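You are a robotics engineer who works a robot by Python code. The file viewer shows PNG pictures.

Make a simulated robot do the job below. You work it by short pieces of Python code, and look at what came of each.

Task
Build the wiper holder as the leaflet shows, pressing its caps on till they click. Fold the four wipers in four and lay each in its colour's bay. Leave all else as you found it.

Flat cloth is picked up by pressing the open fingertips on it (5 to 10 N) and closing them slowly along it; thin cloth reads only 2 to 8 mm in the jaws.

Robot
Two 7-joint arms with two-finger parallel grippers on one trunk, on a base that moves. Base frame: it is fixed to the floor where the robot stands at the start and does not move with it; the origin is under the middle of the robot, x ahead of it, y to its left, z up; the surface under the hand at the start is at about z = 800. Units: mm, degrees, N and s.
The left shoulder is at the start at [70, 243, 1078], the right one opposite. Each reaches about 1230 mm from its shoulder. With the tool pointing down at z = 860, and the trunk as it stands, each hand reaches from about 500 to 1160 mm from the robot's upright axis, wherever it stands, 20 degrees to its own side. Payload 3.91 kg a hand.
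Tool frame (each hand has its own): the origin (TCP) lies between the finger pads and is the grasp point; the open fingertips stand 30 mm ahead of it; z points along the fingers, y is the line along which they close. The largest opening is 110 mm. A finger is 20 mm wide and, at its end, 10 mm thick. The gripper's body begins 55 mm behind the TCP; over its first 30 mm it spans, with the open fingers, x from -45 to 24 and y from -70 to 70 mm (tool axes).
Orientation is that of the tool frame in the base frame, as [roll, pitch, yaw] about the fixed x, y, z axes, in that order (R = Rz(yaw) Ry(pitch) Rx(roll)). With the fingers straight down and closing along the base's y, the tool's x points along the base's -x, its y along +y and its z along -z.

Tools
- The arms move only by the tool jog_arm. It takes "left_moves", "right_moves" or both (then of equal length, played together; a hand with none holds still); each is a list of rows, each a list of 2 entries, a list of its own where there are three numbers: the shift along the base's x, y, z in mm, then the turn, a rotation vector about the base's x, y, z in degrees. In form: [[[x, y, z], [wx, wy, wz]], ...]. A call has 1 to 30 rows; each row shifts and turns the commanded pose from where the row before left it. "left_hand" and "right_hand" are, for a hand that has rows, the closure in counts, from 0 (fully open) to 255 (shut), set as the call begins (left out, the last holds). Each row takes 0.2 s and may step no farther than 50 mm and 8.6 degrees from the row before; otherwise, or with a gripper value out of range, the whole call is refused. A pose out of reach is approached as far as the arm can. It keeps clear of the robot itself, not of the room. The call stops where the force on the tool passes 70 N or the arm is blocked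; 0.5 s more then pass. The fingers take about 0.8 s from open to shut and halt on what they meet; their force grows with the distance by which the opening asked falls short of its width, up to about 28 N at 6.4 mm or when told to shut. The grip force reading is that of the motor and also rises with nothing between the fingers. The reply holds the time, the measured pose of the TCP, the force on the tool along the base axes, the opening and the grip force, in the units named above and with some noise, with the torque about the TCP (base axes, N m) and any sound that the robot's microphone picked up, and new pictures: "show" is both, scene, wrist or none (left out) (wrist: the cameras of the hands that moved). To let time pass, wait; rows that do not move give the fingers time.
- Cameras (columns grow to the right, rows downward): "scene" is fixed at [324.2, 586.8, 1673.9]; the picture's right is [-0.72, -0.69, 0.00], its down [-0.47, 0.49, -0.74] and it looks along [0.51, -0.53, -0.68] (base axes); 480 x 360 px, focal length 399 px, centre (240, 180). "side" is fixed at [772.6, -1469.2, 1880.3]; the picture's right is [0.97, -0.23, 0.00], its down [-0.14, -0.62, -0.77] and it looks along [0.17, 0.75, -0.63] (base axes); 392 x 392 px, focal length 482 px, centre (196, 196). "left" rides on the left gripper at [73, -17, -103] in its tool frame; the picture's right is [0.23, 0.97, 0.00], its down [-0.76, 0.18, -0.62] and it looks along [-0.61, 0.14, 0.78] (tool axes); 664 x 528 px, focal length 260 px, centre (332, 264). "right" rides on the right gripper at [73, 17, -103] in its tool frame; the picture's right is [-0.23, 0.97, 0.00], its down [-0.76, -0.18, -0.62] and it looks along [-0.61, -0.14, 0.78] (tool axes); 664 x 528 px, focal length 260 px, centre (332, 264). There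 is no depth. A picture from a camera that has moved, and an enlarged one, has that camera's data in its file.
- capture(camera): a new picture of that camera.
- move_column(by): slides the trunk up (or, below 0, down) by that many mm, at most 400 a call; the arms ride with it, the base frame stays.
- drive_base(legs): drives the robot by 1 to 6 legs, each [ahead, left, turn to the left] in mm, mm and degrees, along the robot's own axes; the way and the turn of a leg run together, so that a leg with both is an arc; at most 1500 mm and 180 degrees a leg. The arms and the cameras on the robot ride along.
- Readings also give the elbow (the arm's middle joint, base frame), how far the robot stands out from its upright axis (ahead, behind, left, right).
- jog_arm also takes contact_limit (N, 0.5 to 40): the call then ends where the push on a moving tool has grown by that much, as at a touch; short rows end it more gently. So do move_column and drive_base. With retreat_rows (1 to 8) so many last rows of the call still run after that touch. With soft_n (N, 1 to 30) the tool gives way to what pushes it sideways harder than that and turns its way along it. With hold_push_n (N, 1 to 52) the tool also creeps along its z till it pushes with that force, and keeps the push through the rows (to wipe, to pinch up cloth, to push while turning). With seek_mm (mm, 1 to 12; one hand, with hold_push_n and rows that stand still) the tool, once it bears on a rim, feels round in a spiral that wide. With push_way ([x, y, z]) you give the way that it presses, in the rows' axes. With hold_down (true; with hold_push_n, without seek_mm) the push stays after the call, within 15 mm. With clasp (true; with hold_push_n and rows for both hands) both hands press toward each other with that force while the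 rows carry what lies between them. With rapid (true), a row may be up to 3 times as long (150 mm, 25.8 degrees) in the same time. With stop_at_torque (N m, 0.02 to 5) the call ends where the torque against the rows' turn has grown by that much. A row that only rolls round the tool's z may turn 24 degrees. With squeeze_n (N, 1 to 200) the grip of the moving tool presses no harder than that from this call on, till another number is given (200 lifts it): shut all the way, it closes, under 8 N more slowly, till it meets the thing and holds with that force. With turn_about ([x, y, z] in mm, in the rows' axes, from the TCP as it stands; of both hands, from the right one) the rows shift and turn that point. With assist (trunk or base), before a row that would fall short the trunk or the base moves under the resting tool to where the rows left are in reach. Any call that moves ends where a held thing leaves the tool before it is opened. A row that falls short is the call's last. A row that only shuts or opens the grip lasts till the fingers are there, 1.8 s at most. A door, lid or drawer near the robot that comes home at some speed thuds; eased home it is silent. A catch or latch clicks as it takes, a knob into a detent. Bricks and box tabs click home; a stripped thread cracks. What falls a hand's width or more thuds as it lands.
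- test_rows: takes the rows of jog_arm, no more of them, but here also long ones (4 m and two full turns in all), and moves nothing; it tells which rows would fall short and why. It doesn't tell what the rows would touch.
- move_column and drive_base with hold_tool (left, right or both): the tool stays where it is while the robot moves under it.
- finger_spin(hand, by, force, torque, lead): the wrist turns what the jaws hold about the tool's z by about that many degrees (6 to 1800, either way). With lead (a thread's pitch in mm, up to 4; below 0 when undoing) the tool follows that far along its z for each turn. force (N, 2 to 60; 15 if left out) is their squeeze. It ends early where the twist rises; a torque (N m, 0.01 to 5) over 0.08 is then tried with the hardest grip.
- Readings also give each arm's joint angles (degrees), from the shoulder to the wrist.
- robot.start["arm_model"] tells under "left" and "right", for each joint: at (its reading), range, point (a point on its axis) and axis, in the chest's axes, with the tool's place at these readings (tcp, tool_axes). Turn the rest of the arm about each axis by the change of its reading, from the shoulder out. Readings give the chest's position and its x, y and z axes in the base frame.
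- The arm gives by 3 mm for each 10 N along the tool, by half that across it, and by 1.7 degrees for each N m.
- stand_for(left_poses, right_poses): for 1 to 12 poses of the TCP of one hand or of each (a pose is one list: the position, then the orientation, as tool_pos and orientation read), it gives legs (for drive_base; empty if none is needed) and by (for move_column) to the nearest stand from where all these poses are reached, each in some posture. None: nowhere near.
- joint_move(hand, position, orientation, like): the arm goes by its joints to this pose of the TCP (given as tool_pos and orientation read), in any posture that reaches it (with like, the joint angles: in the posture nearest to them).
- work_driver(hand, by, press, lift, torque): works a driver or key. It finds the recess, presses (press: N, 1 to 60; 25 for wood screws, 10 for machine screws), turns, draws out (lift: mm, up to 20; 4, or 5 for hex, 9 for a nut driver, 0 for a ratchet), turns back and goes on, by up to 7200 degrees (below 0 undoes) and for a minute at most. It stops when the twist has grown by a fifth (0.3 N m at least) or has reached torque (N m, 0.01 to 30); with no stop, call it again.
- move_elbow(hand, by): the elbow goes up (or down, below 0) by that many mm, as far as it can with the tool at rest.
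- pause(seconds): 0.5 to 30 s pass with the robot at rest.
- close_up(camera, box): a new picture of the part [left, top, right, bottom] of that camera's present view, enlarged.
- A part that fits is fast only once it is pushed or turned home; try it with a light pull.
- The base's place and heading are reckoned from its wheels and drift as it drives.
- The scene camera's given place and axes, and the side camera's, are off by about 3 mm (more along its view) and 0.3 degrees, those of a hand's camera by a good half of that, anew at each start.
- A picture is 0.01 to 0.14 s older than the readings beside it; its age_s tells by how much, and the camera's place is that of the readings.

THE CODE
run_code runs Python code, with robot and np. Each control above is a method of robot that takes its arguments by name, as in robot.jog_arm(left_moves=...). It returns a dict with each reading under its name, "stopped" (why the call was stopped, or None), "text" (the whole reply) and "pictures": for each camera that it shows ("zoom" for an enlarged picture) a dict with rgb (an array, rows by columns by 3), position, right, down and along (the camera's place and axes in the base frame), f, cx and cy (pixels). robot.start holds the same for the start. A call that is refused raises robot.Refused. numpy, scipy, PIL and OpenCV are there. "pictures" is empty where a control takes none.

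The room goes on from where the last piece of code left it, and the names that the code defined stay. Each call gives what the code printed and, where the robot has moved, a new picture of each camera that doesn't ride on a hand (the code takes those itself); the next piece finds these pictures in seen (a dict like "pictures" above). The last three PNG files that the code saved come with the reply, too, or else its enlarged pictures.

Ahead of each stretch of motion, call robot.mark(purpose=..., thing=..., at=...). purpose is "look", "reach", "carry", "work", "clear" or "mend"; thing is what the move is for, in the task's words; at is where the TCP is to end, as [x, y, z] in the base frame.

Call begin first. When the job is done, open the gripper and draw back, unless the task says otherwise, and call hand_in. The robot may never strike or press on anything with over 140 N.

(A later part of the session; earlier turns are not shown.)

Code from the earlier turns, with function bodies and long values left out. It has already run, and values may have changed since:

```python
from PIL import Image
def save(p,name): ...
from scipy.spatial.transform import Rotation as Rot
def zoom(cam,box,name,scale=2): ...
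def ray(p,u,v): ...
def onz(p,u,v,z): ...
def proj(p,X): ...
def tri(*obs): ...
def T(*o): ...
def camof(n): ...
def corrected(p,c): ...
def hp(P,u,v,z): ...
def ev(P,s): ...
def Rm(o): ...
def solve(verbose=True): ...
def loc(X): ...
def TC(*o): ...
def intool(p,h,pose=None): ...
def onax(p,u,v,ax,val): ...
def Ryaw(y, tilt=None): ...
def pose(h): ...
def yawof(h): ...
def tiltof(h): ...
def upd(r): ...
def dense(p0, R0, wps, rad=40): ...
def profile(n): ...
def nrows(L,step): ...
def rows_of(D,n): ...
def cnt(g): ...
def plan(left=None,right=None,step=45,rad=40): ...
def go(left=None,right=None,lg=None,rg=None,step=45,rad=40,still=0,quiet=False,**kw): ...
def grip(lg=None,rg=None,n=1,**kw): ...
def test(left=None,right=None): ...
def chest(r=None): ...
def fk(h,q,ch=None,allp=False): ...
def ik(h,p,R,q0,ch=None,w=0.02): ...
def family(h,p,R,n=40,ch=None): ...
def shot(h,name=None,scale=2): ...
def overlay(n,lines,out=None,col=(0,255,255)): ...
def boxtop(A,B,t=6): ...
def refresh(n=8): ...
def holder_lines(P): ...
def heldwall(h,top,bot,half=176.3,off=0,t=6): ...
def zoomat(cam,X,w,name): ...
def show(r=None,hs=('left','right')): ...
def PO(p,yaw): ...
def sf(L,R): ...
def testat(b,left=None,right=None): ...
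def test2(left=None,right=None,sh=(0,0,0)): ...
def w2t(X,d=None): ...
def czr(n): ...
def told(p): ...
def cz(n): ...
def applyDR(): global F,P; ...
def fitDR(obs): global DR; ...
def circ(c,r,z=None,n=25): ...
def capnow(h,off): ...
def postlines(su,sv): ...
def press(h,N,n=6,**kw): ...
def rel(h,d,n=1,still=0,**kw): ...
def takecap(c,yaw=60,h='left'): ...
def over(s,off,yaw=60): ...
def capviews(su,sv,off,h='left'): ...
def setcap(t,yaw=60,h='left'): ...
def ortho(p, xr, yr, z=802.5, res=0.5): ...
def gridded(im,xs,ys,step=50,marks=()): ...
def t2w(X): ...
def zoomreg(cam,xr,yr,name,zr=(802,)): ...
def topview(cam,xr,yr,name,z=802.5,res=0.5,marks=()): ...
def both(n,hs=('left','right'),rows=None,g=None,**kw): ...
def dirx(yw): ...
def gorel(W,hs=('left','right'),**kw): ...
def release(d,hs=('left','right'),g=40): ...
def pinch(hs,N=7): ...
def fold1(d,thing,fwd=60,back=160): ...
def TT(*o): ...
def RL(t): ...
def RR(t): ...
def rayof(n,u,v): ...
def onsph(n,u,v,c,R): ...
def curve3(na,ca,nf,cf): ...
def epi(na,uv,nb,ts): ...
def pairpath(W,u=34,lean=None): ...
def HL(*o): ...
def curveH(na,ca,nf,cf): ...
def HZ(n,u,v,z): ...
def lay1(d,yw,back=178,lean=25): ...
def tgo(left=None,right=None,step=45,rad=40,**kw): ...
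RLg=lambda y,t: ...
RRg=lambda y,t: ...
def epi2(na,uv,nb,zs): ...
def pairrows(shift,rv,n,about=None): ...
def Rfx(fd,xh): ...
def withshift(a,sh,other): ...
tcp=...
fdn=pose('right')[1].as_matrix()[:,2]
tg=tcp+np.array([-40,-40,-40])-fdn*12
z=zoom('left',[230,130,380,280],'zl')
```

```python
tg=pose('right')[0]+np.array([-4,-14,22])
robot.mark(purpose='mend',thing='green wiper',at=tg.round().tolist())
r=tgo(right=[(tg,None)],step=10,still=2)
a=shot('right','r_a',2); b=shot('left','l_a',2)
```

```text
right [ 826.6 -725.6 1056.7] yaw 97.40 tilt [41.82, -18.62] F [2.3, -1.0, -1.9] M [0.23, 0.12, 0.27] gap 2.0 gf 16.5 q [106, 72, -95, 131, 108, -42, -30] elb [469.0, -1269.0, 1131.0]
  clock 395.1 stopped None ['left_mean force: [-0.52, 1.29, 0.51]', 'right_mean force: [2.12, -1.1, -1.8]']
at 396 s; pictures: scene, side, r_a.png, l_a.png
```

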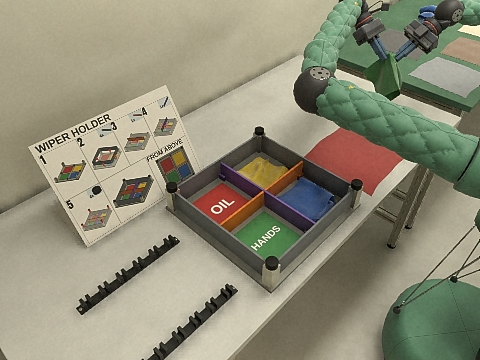

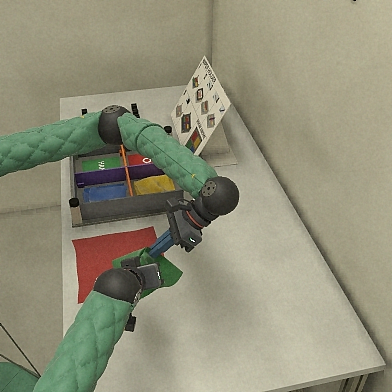

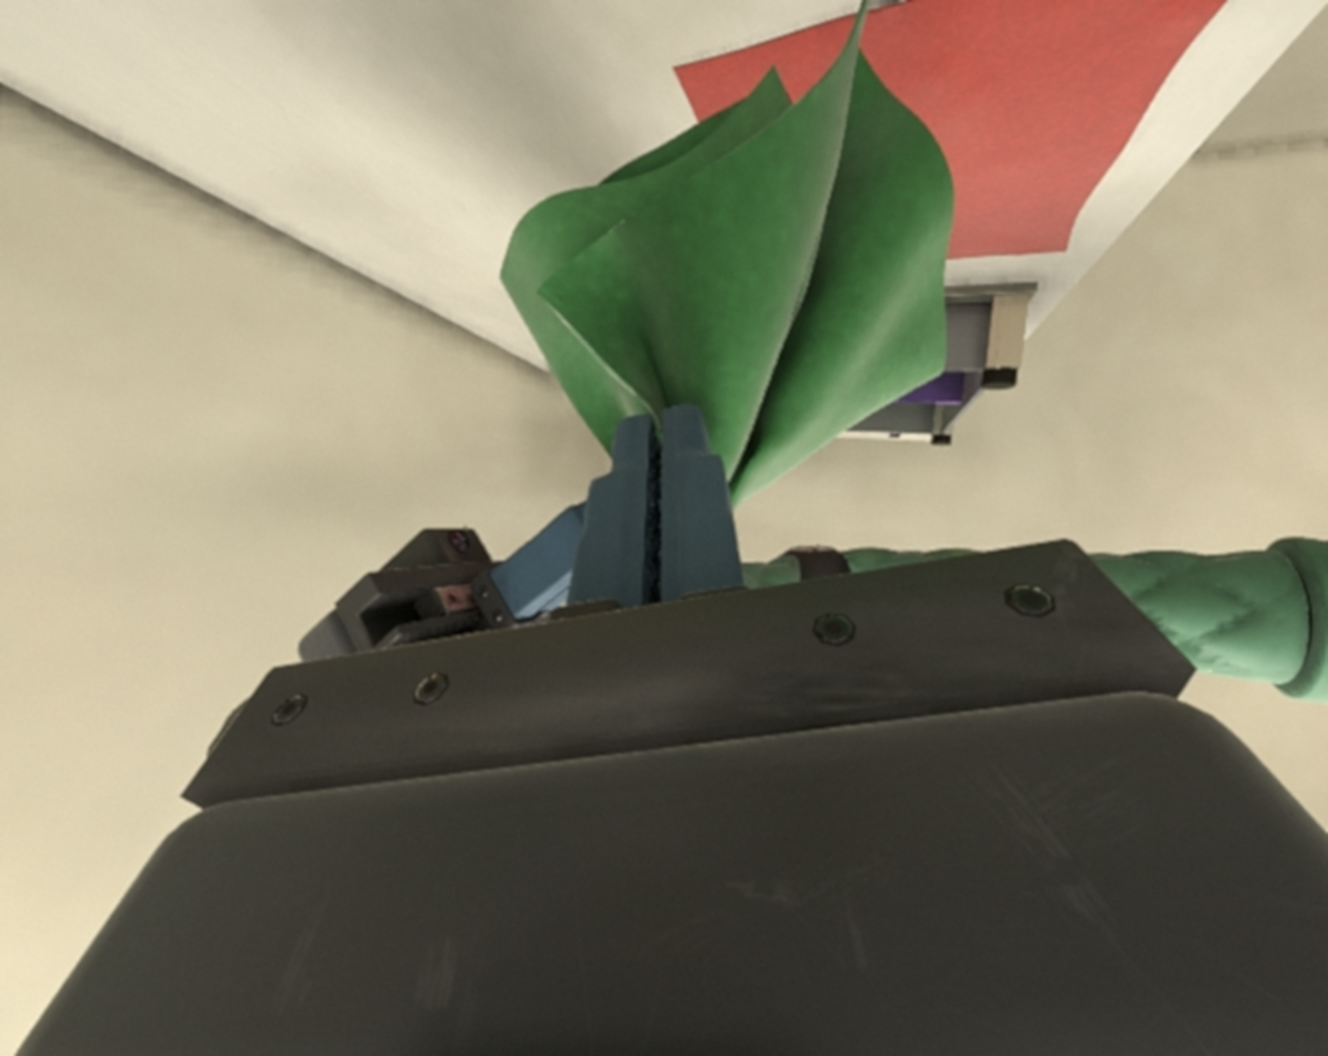

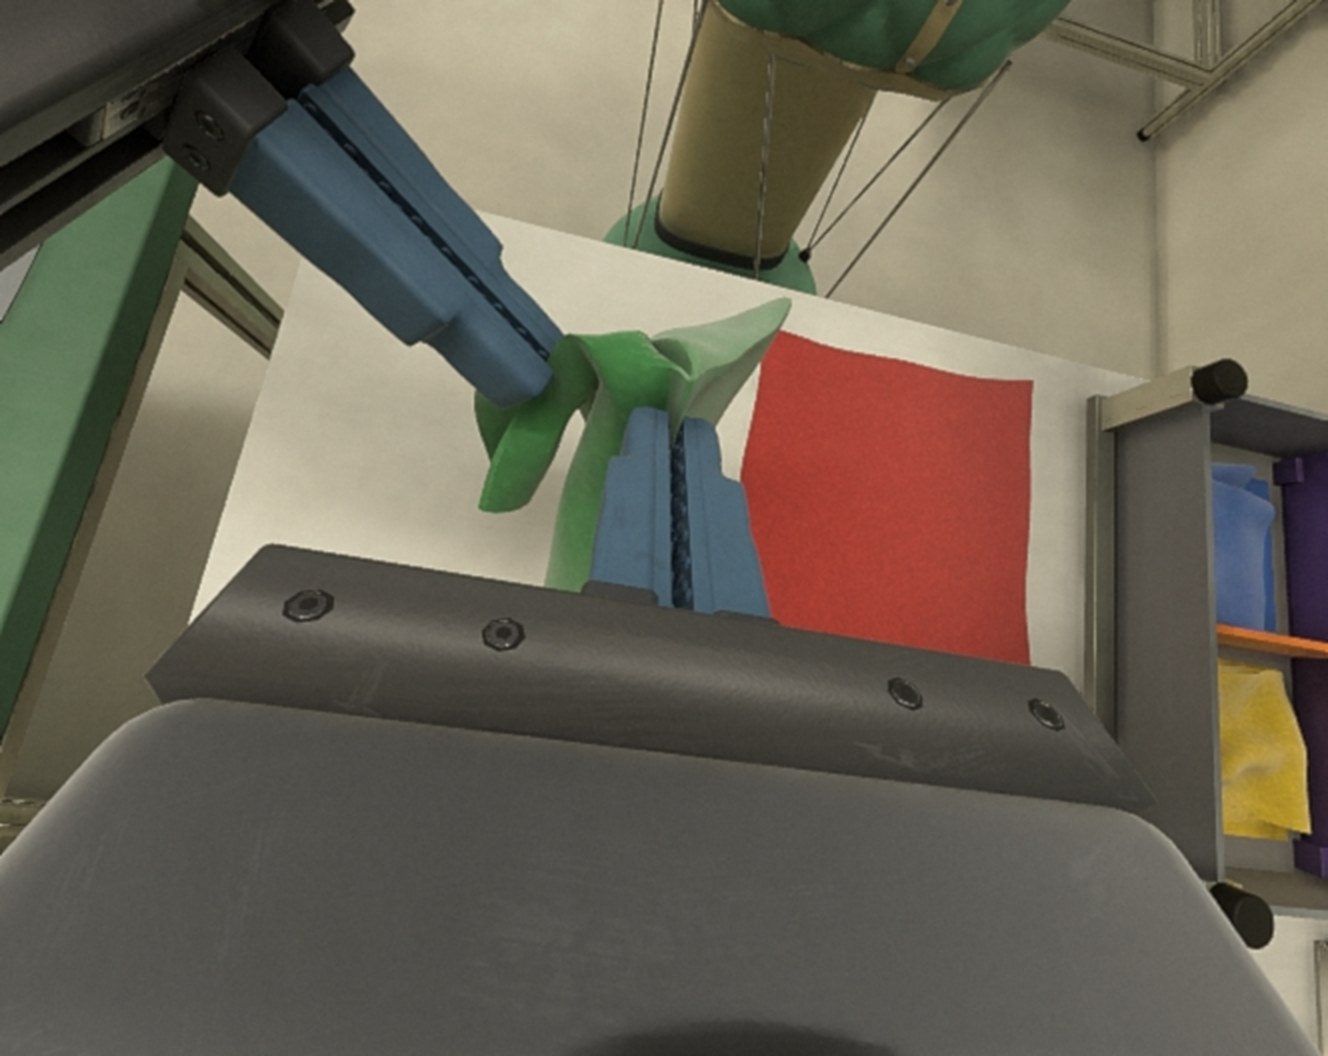

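```python
pl,Rl_=pose('left'); pr,Rr_=pose('right')
zl=Rl_.as_matrix()[:,2]
Rpre=Rfx([0,-0.55,-0.83],[0,-1,0])
Rmid=Rot.from_rotvec(0.15*(Rpre*Rl_.inv()).as_rotvec())*Rl_
L=[(pl-zl*35+[0,5,0],Rmid,20),(np.array([850,-545,1105.]),Rpre)]
Rr=[(pr+[0,0,6],None,3),(pr+[10,0,45],None)]
a=plan(L,Rr,22); print(len(a['left_moves'])); print(robot.test_rows(**a)['text'])
for x,y in zip(a['left_moves'],a['right_moves']): print(np.round(x,1).tolist(),np.round(y[0],1))
```

```text
26
every row is in reach
[[3.9, 0.8, 3.5], [0.3, -0.2, 2.0]] [0. 0. 1.]
[[7.0, 1.4, 6.3], [0.5, -0.4, 3.6]] [0.  0.  1.9]
[[6.3, 2.5, 6.2], [0.5, -0.4, 3.6]] [0.1 0.  1.9]
[[3.5, 6.3, 5.9], [0.5, -0.4, 3.6]] [0.2 0.  1.9]
[[-0.1, 3.5, 1.6], [0.5, -0.4, 3.6]] [0.4 0.  1.8]
[[-0.5, 2.7, 0.9], [0.5, -0.4, 3.6]] [ 0.5 -0.   1.8]
[[-1.1, 3.6, 0.8], [0.5, -0.4, 3.6]] [0.5 0.  1.8]
[[-2.1, 5.0, 0.7], [0.5, -0.4, 3.6]] [0.5 0.  1.8]
[[-2.4, 5.4, 0.7], [0.5, -0.4, 3.6]] [0.5 0.  1.8]
[[-2.4, 5.4, 0.7], [0.5, -0.4, 3.6]] [0.5 0.  1.8]
[[-2.4, 5.4, 0.7], [0.5, -0.4, 3.6]] [0.5 0.  1.8]
[[-2.4, 5.4, 0.7], [0.5, -0.4, 3.6]] [0.5 0.  1.8]
[[-2.4, 5.4, 0.7], [0.5, -0.4, 3.6]] [0.5 0.  1.8]
[[-2.4, 5.4, 0.7], [0.5, -0.4, 3.6]] [0.5 0.  1.8]
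[[-2.4, 5.4, 0.7], [0.5, -0.4, 3.6]] [0.5 0.  1.8]
[[-2.4, 5.4, 0.7], [0.5, -0.4, 3.6]] [0.5 0.  1.8]
[[-2.4, 5.4, 0.7], [0.5, -0.4, 3.6]] [0.5 0.  1.8]
[[-2.4, 5.4, 0.7], [0.5, -0.4, 3.6]] [0.5 0.  1.8]
[[-2.4, 5.4, 0.7], [0.5, -0.4, 3.6]] [0.5 0.  1.8]
[[-2.4, 5.4, 0.7], [0.5, -0.4, 3.6]] [0.5 0.  1.8]
[[-2.4, 5.4, 0.7], [0.5, -0.4, 3.6]] [0.5 0.  1.8]
[[-2.4, 5.4, 0.7], [0.5, -0.4, 3.6]] [0.5 0.  1.8]
[[-2.4, 5.4, 0.7], [0.5, -0.4, 3.6]] [0.5 0.  1.8]
[[-2.4, 5.4, 0.7], [0.5, -0.4, 3.6]] [0.5 0.  1.8]
[[-1.8, 4.0, 0.5], [0.4, -0.3, 2.7]] [0.3 0.  1.4]
[[-0.8, 1.9, 0.2], [0.2, -0.2, 1.3]] [0.2 0.  0.6]
at 396 s; pictures: scene, side
```

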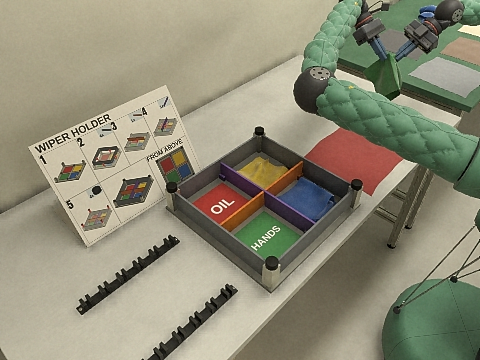

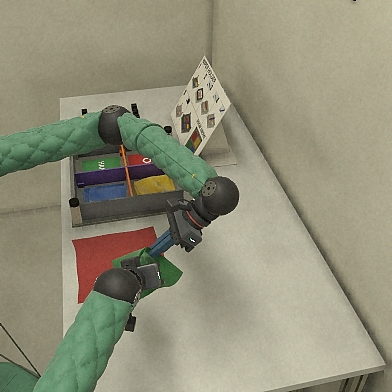

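```python
robot.mark(purpose='mend',thing='green wiper',at=[850,-545,1105])
r=grip(lg=32,n=1)
r=tgo(L,Rr,step=40,lg=60,still=2)
a=shot('right','r_a',2); b=shot('left','l_a',2)
```

```text
left [ 874.  -662.5 1067.4] yaw -0.20 tilt [-0.25, 42.65] F [-0.2, 1.4, 0.5] M [-0.11, -0.07, 0.1] gap 32.3 gf 0.0 q [96, 12, -85, 83, -38, 108, -98] elb [808.0, -201.0, 1140.0]
  clock 396.8 stopped None ['left_mean force: [-0.44, 1.4, 0.52]', 'right_mean force: [2.15, -1.18, -1.85]']
left [ 850.  -544.6 1104.4] yaw 89.70 tilt [-31.62, 0.17] F [0.8, 0.1, 0.9] M [0.14, 0.11, -0.09] gap 60.3 gf 0.1 q [117, 39, -100, 116, -58, 55, -20] elb [671.0, 34.0, 1278.0]
right [ 836.2 -725.8 1102.1] yaw 97.40 tilt [41.82, -18.62] F [2.2, -1.1, -1.8] M [0.25, 0.12, 0.26] gap 2.0 gf 17.5 q [109, 71, -93, 129, 112, -45, -31] elb [476.0, -1264.0, 1146.0]
  clock 400.7 stopped None ['left_mean force: [0.84, 0.08, 0.6]', 'right_mean force: [2.27, -1.25, -1.64]']
at 401 s; pictures: scene, side, r_a.png, l_a.png
```

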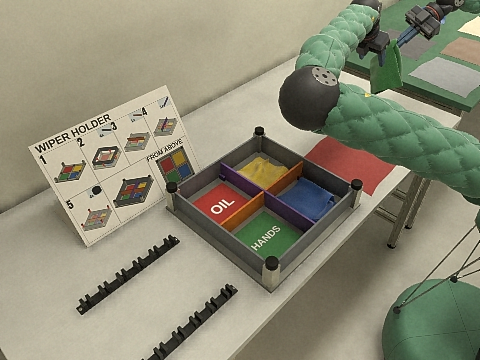

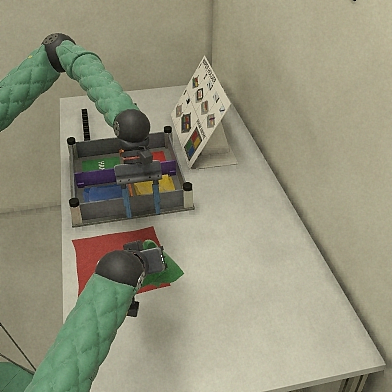

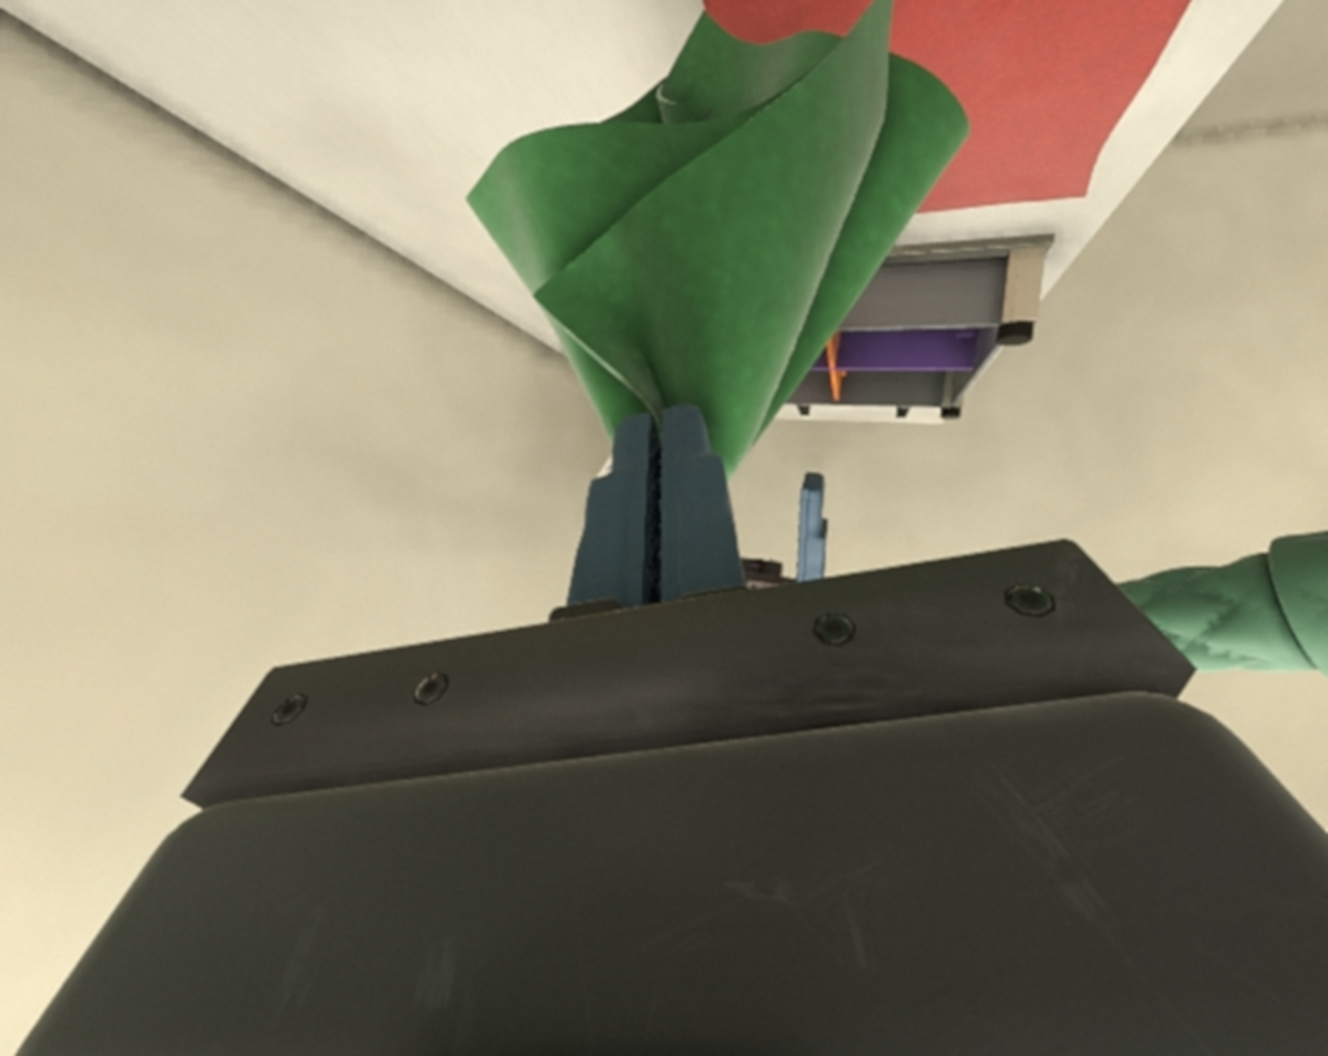

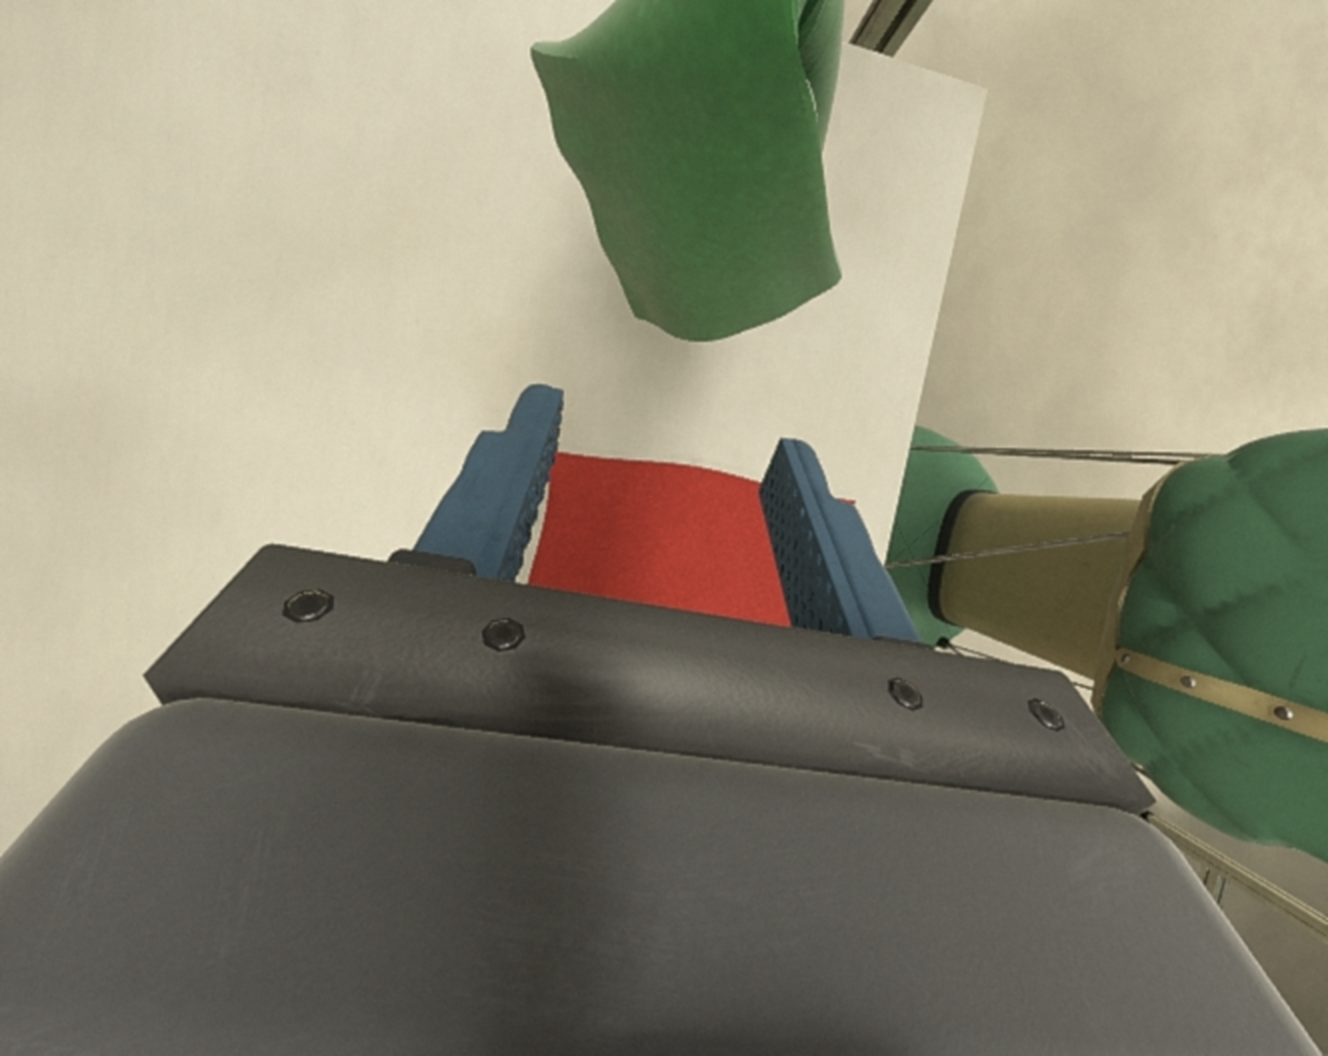

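```python
z=zoom('scene',[350,10,440,110],'zs',2); z['cam']='scene'
z=zoom('side',[110,220,200,310],'zd',2); z['cam']='side'
z=zoom('left',[240,0,440,190],'zl',2); z['cam']='left'
```

```text
at 401 s; pictures: zs.png, zd.png, zl.png
```

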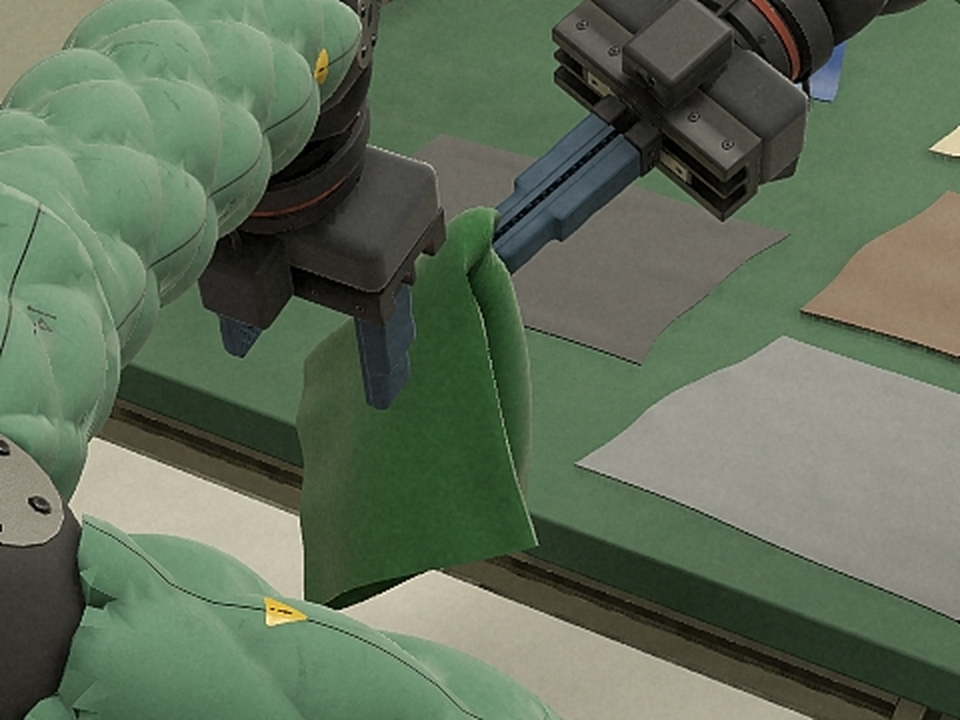

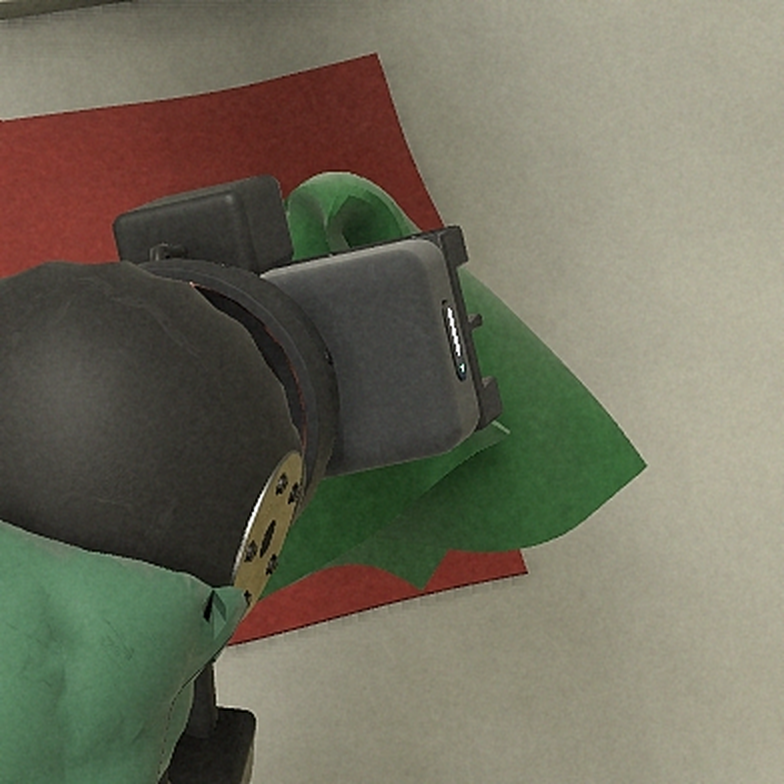

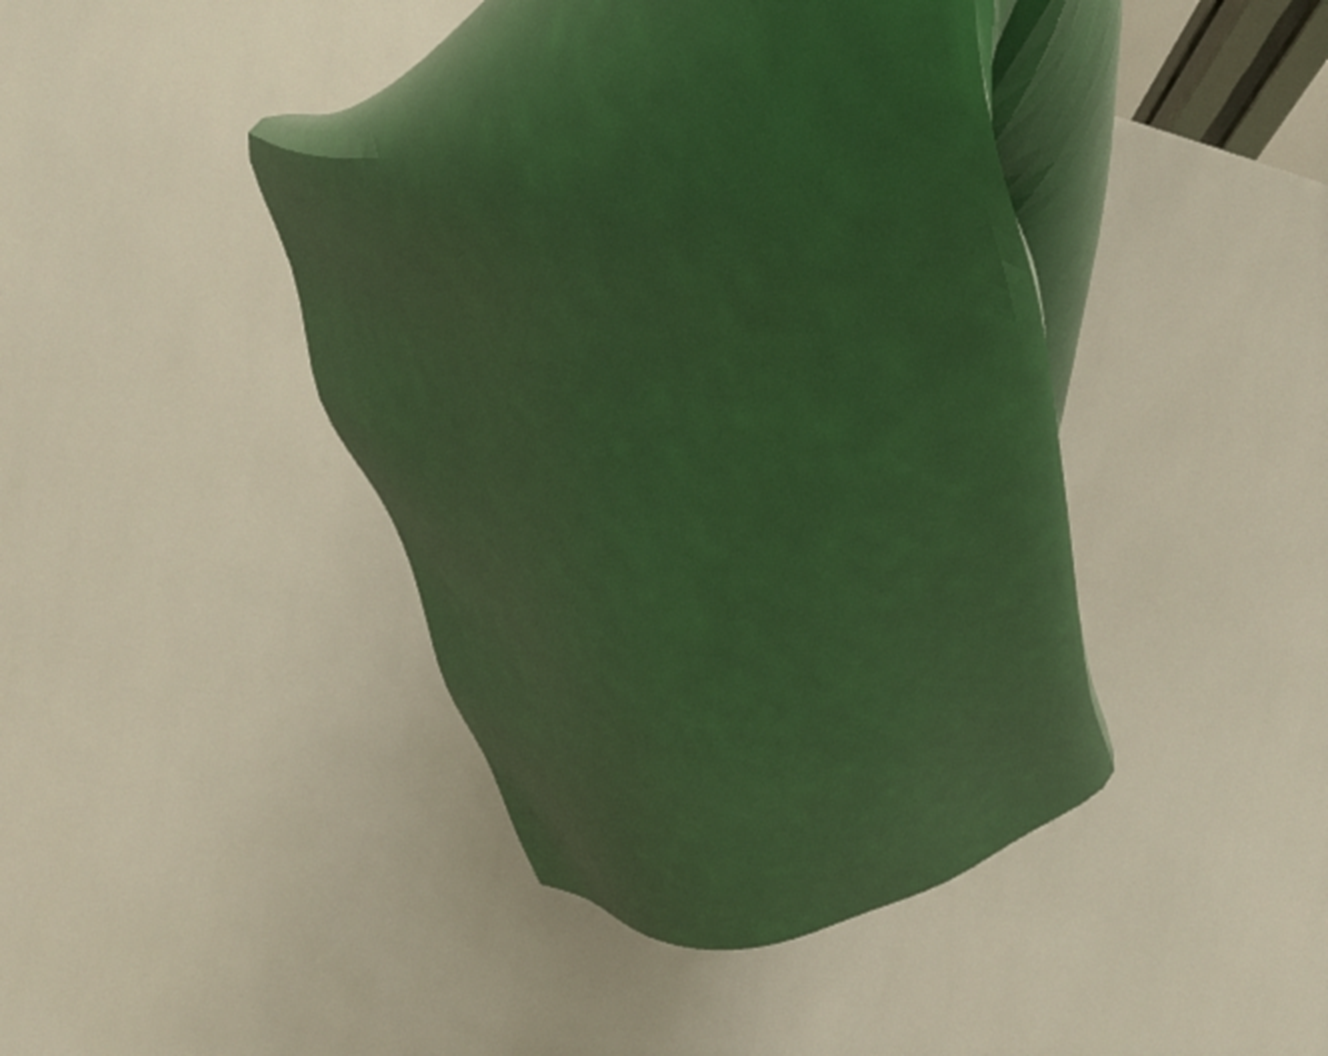

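```python
tcp=pose('right')[0]; print(tcp)
print('crease+ end',TT(('zs',537,545),('zl',1113,775)), TT(('zs',537,545),('zl',1113,775),('r_a',965,125)))
print('outer mid',TT(('zl',250,130),('zd',645,465)),TT(('zl',250,130),('zd',645,465),('r_a',467,198)))
print('corner',TT(('zl',540,883),('zd',425,588)),TT(('zl',540,883),('r_a',705,10)))
print('crease- end',TT(('r_a',537,295),('zd',510,432)))
c3=curve3('zl',[(980,40),(992,130),(1020,225),(1045,340),(1060,440),(1080,620),(1100,720),(1113,775)],'zs',[(470,272),(480,310),(490,370),(500,420),(515,475),(537,545)])
```

```text
[ 836.2 -725.8 1102.1]
crease+ end (array([ -68.,   63., -121.]), [0.4, 0.4]) (array([ -67.,   61., -124.]), [1.5, 2.3, 2.4])
outer mid (array([ 84.,  21., -94.]), [0.2, 0.2]) (array([ 85.,  20., -95.]), [0.6, 1.3, 1.5])
corner (array([  26.,   80., -199.]), [1.5, 1.5]) (array([  28.,   79., -199.]), [2.8, 2.8])
crease- end (array([ 46.,   7., -56.]), [0.0, 0.0])
[  2.  53. -12.] [0.2, 0.2]
[ -3.  53. -21.] [0.0, 0.0]
[ -8.  58. -24.] [0.0, 0.0]
[-15.  64. -30.] [0.0, 0.0]
[-21.  67. -39.] [0.0, 0.0]
[-39.  69. -69.] [0.0, 0.0]
[ -58.   62. -107.] [0.0, 0.0]
[ -68.   64. -119.] [0.4, 0.4]
at 401 s; pictures: none, as the robot has not moved
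```

```python
gp=tcp+np.array([-46,67,-82.])
w=np.array([0.86,0.10,-0.50]); w/=np.linalg.norm(w)
Rg=Rfx(w,[0.46,0.08,0.88]); print(Rg.as_matrix().round(2))
pre=gp-w*55
print(gp,pre)
pl,Rl_=pose('left')
L=[(np.array([770,-570,1085.]),Rot.from_rotvec(0.6*(Rg*Rl_.inv()).as_rotvec())*Rl_,50),(pre,Rg)]
a=plan(L,None,45); print(len(a['left_moves'])); print(robot.test_rows(**a)['text'])
a=plan(L+[(gp-w*8,Rg)],None,45); print(len(a['left_moves'])); print(robot.test_rows(**a)['text'])
def handpts(p,R,h,gap):
    s=-1 if h=='left' else 1
    pts=[]
    for x in np.linspace(-45,24,5):
        for y in np.linspace(-70,70,8):
            for z in (-55,-70,-85): pts.append([x,y,z])
    for x in np.linspace(-45,45,5):
        for y in np.linspace(-45,45,5):
            for z in (-110,-140,-170,-200,-240): pts.append([x,y,z])
    for x in (50,75,100):
        for y in (-25,0,25):
            for z in (-85,-105,-130): pts.append([x,y+17*s,z])
    for x in(-10,10):
        for y in (-gap/2-15,gap/2+15):
            for z in(-40,-20,0,30): pts.append([x,y,z])
    return p+R.apply(np.array(pts,float))
from scipy.spatial.distance import cdist
def clear(pl,Rl,pr,Rr,gl=50,gr=3): return cdist(handpts(pl,Rl,'left',gl),handpts(pr,Rr,'right',gr)).min()
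print(clear(pre,Rg,*pose('right')),clear(gp-w*8,Rg,*pose('right')))
```

```text
[[ 0.5  0.1  0.9]
 [ 0.1 -1.   0.1]
 [ 0.9  0.  -0.5]]
[ 790.2 -658.8 1020.1] [ 742.9 -664.3 1047.6]
15
every row is in reach
16
every row is in reach
43.61138054345533 37.632625574711625
at 401 s; pictures: scene, side
```

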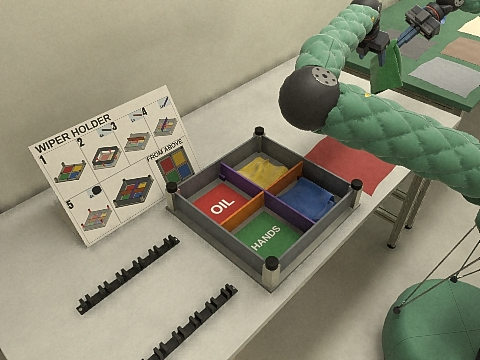

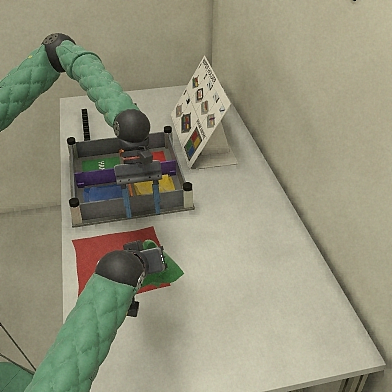

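```python
L=[(np.array([750,-585,1080.]),Rot.from_rotvec(0.62*(Rg*Rl_.inv()).as_rotvec())*Rl_,45),(pre,Rg)]
robot.mark(purpose='mend',thing='green wiper',at=(gp-w*8).round().tolist())
r=tgo(L,None,step=45,lg=56,still=1)
a=shot('right','r_a',2); b=shot('left','l_a',2)
```

```text
left [ 742.2 -664.3 1048.3] yaw -170.60 tilt [6.1, -49.1] F [1.4, -0.1, -1.6] M [0.15, -0.1, 0.03] gap 56.4 gf 0.0 q [130, 4, -108, 131, -114, 93, 136] elb [697.0, -279.0, 1421.0]
  clock 404.7 stopped None []
at 405 s; pictures: scene, side, r_a.png, l_a.png
```

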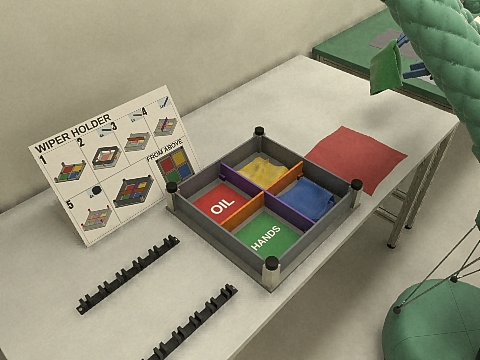

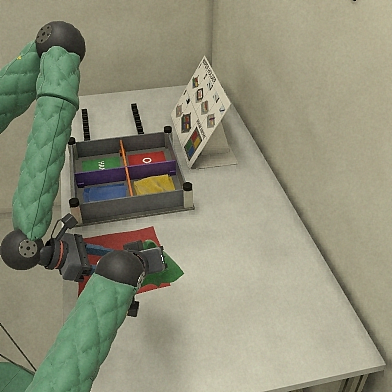

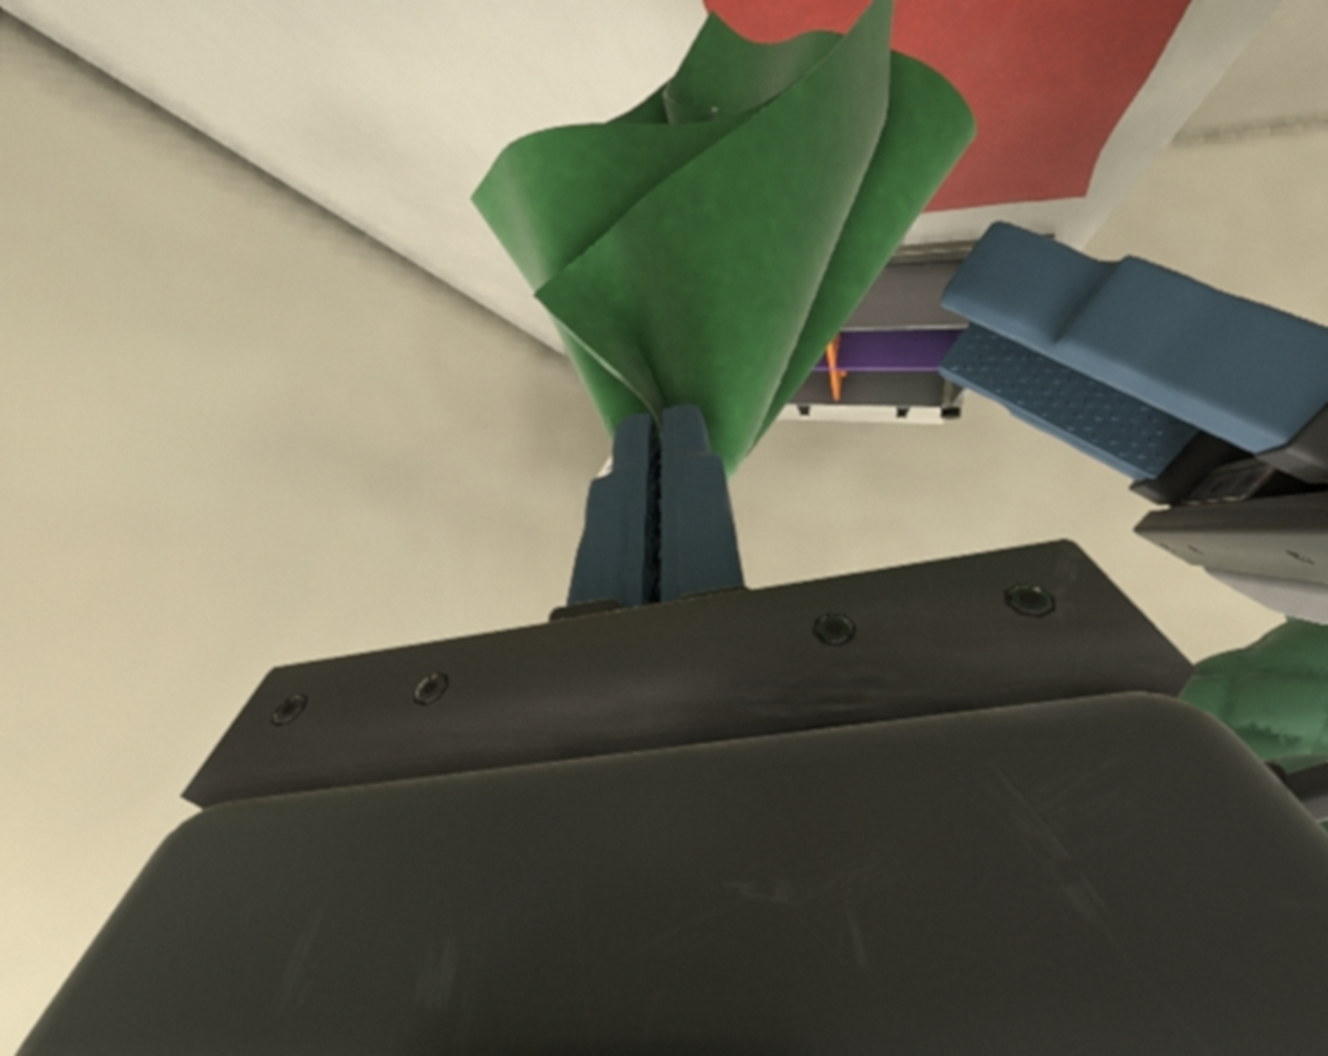

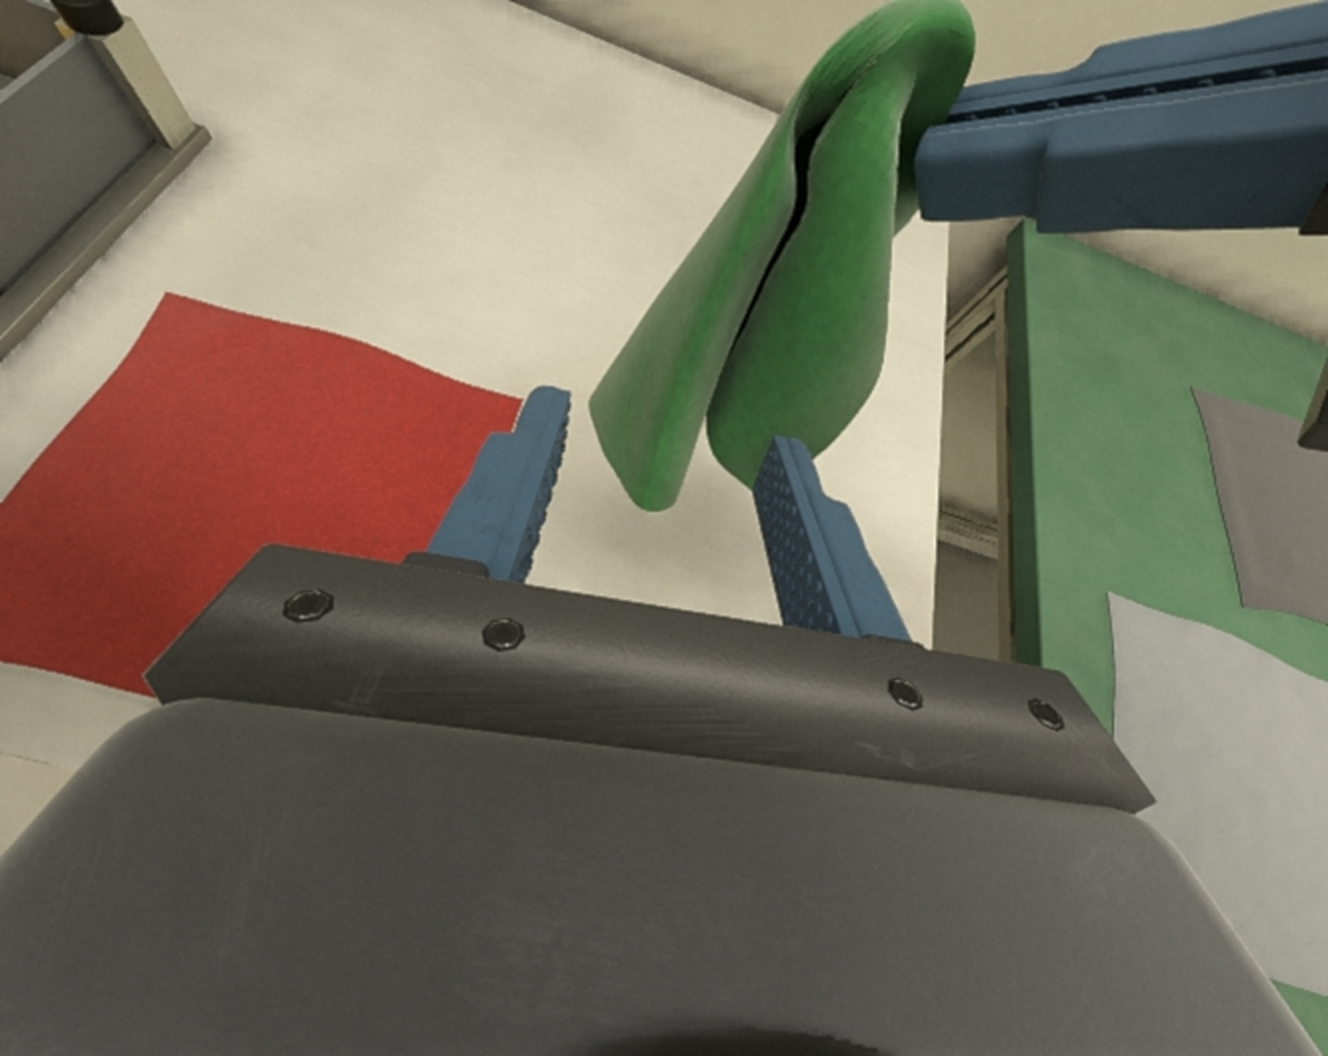

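```python
pl,Rl_=pose('left')
def tl(X): return Rl_.inv().apply(np.array(X)-pl).round()
print('crease'); c=curve3('l_a',[(655,505),(668,450),(690,380),(715,310),(745,250),(775,185)],'r_a',[(975,125),(945,172),(900,240),(850,315),(800,385),(750,455)]); print(tl(c))
print('bulge'); c2=curve3('l_a',[(770,440),(790,380),(810,300),(830,220),(855,140)],'r_a',[(890,20),(888,100),(860,190),(825,275),(790,355),(750,445)]); print(tl(c2))
im=Image.open('l_a.png').convert('RGB'); from PIL import ImageDraw; dr=ImageDraw.Draw(im)
for zz in (30,55,75):
    for yy in(-28,-43,28,43):
        uv=proj(cz('l_a'),pl+Rl_.apply([[-10,yy,zz],[10,yy,zz]])); dr.line([tuple(uv[0]),tuple(uv[1])],fill=(255,255,0),width=2)
im.crop((450,100,1000,650)).resize((1100,1100)).save('ov.png')
```

```text
crease
[ -66.   59. -120.] [0.0, 0.0]
[-54.  61. -99.] [0.1, 0.1]
[-41.  63. -75.] [0.0, 0.0]
[-30.  63. -56.] [0.0, 0.0]
[-21.  61. -41.] [0.0, 0.0]
[-13.  60. -27.] [0.0, 0.0]
[[-44.   5.  57.]
 [-19.   5.  57.]
 [  8.   6.  56.]
 [ 30.   7.  56.]
 [ 47.  11.  56.]
 [ 64.  13.  55.]]
bulge
[-39.  27. -94.] [0.0, 0.0]
[-32.  32. -70.] [0.0, 0.0]
[-23.  38. -47.] [0.1, 0.1]
[-15.  43. -28.] [0.0, 0.0]
[-10.  45. -17.] [4.7, 4.7]
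[[-11.  41.  64.]
 [ 14.  38.  59.]
 [ 39.  33.  55.]
 [ 60.  29.  53.]
 [ 72.  28.  52.]]
at 405 s; pictures: ov.png
```

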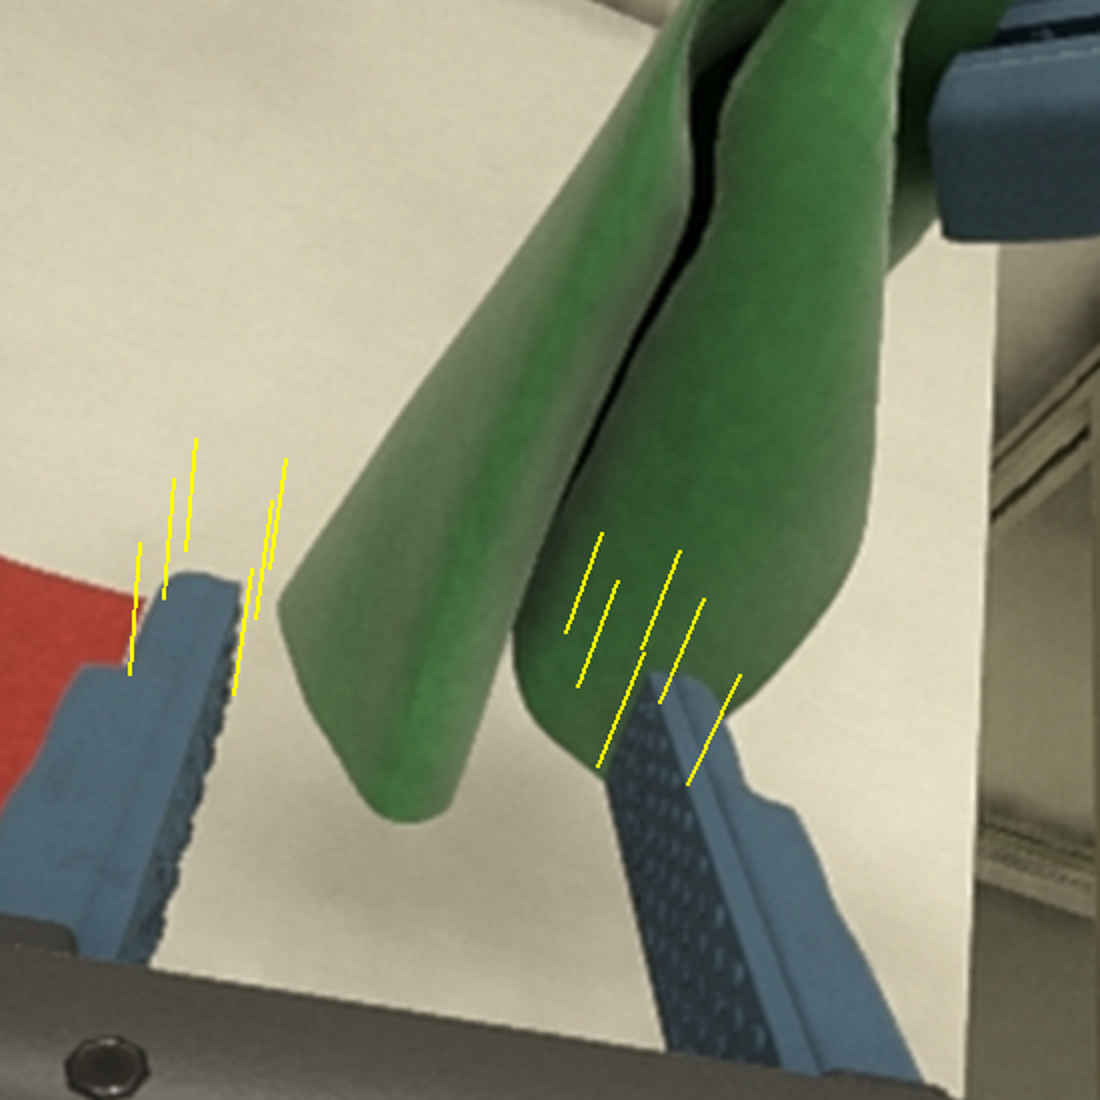

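```python
T=lambda v: pl+Rl_.apply(v)
r=tgo(left=[(T([-7,-2,15]),None,8),(T([-8,-2,44]),None)],step=14,lg=36,still=1)
a=shot('right','r_a',2); b=shot('left','l_a',2)
```

```text
left [ 775.4 -658.7 1019.2] yaw -170.70 tilt [6.12, -49.15] F [1.5, -0.1, -1.3] M [0.13, -0.06, 0.03] gap 35.4 gf 0.0 q [128, 4, -112, 129, -118, 91, 135] elb [712.0, -275.0, 1401.0]
  clock 406.5 stopped None []
at 407 s; pictures: scene, side, r_a.png, l_a.png
```

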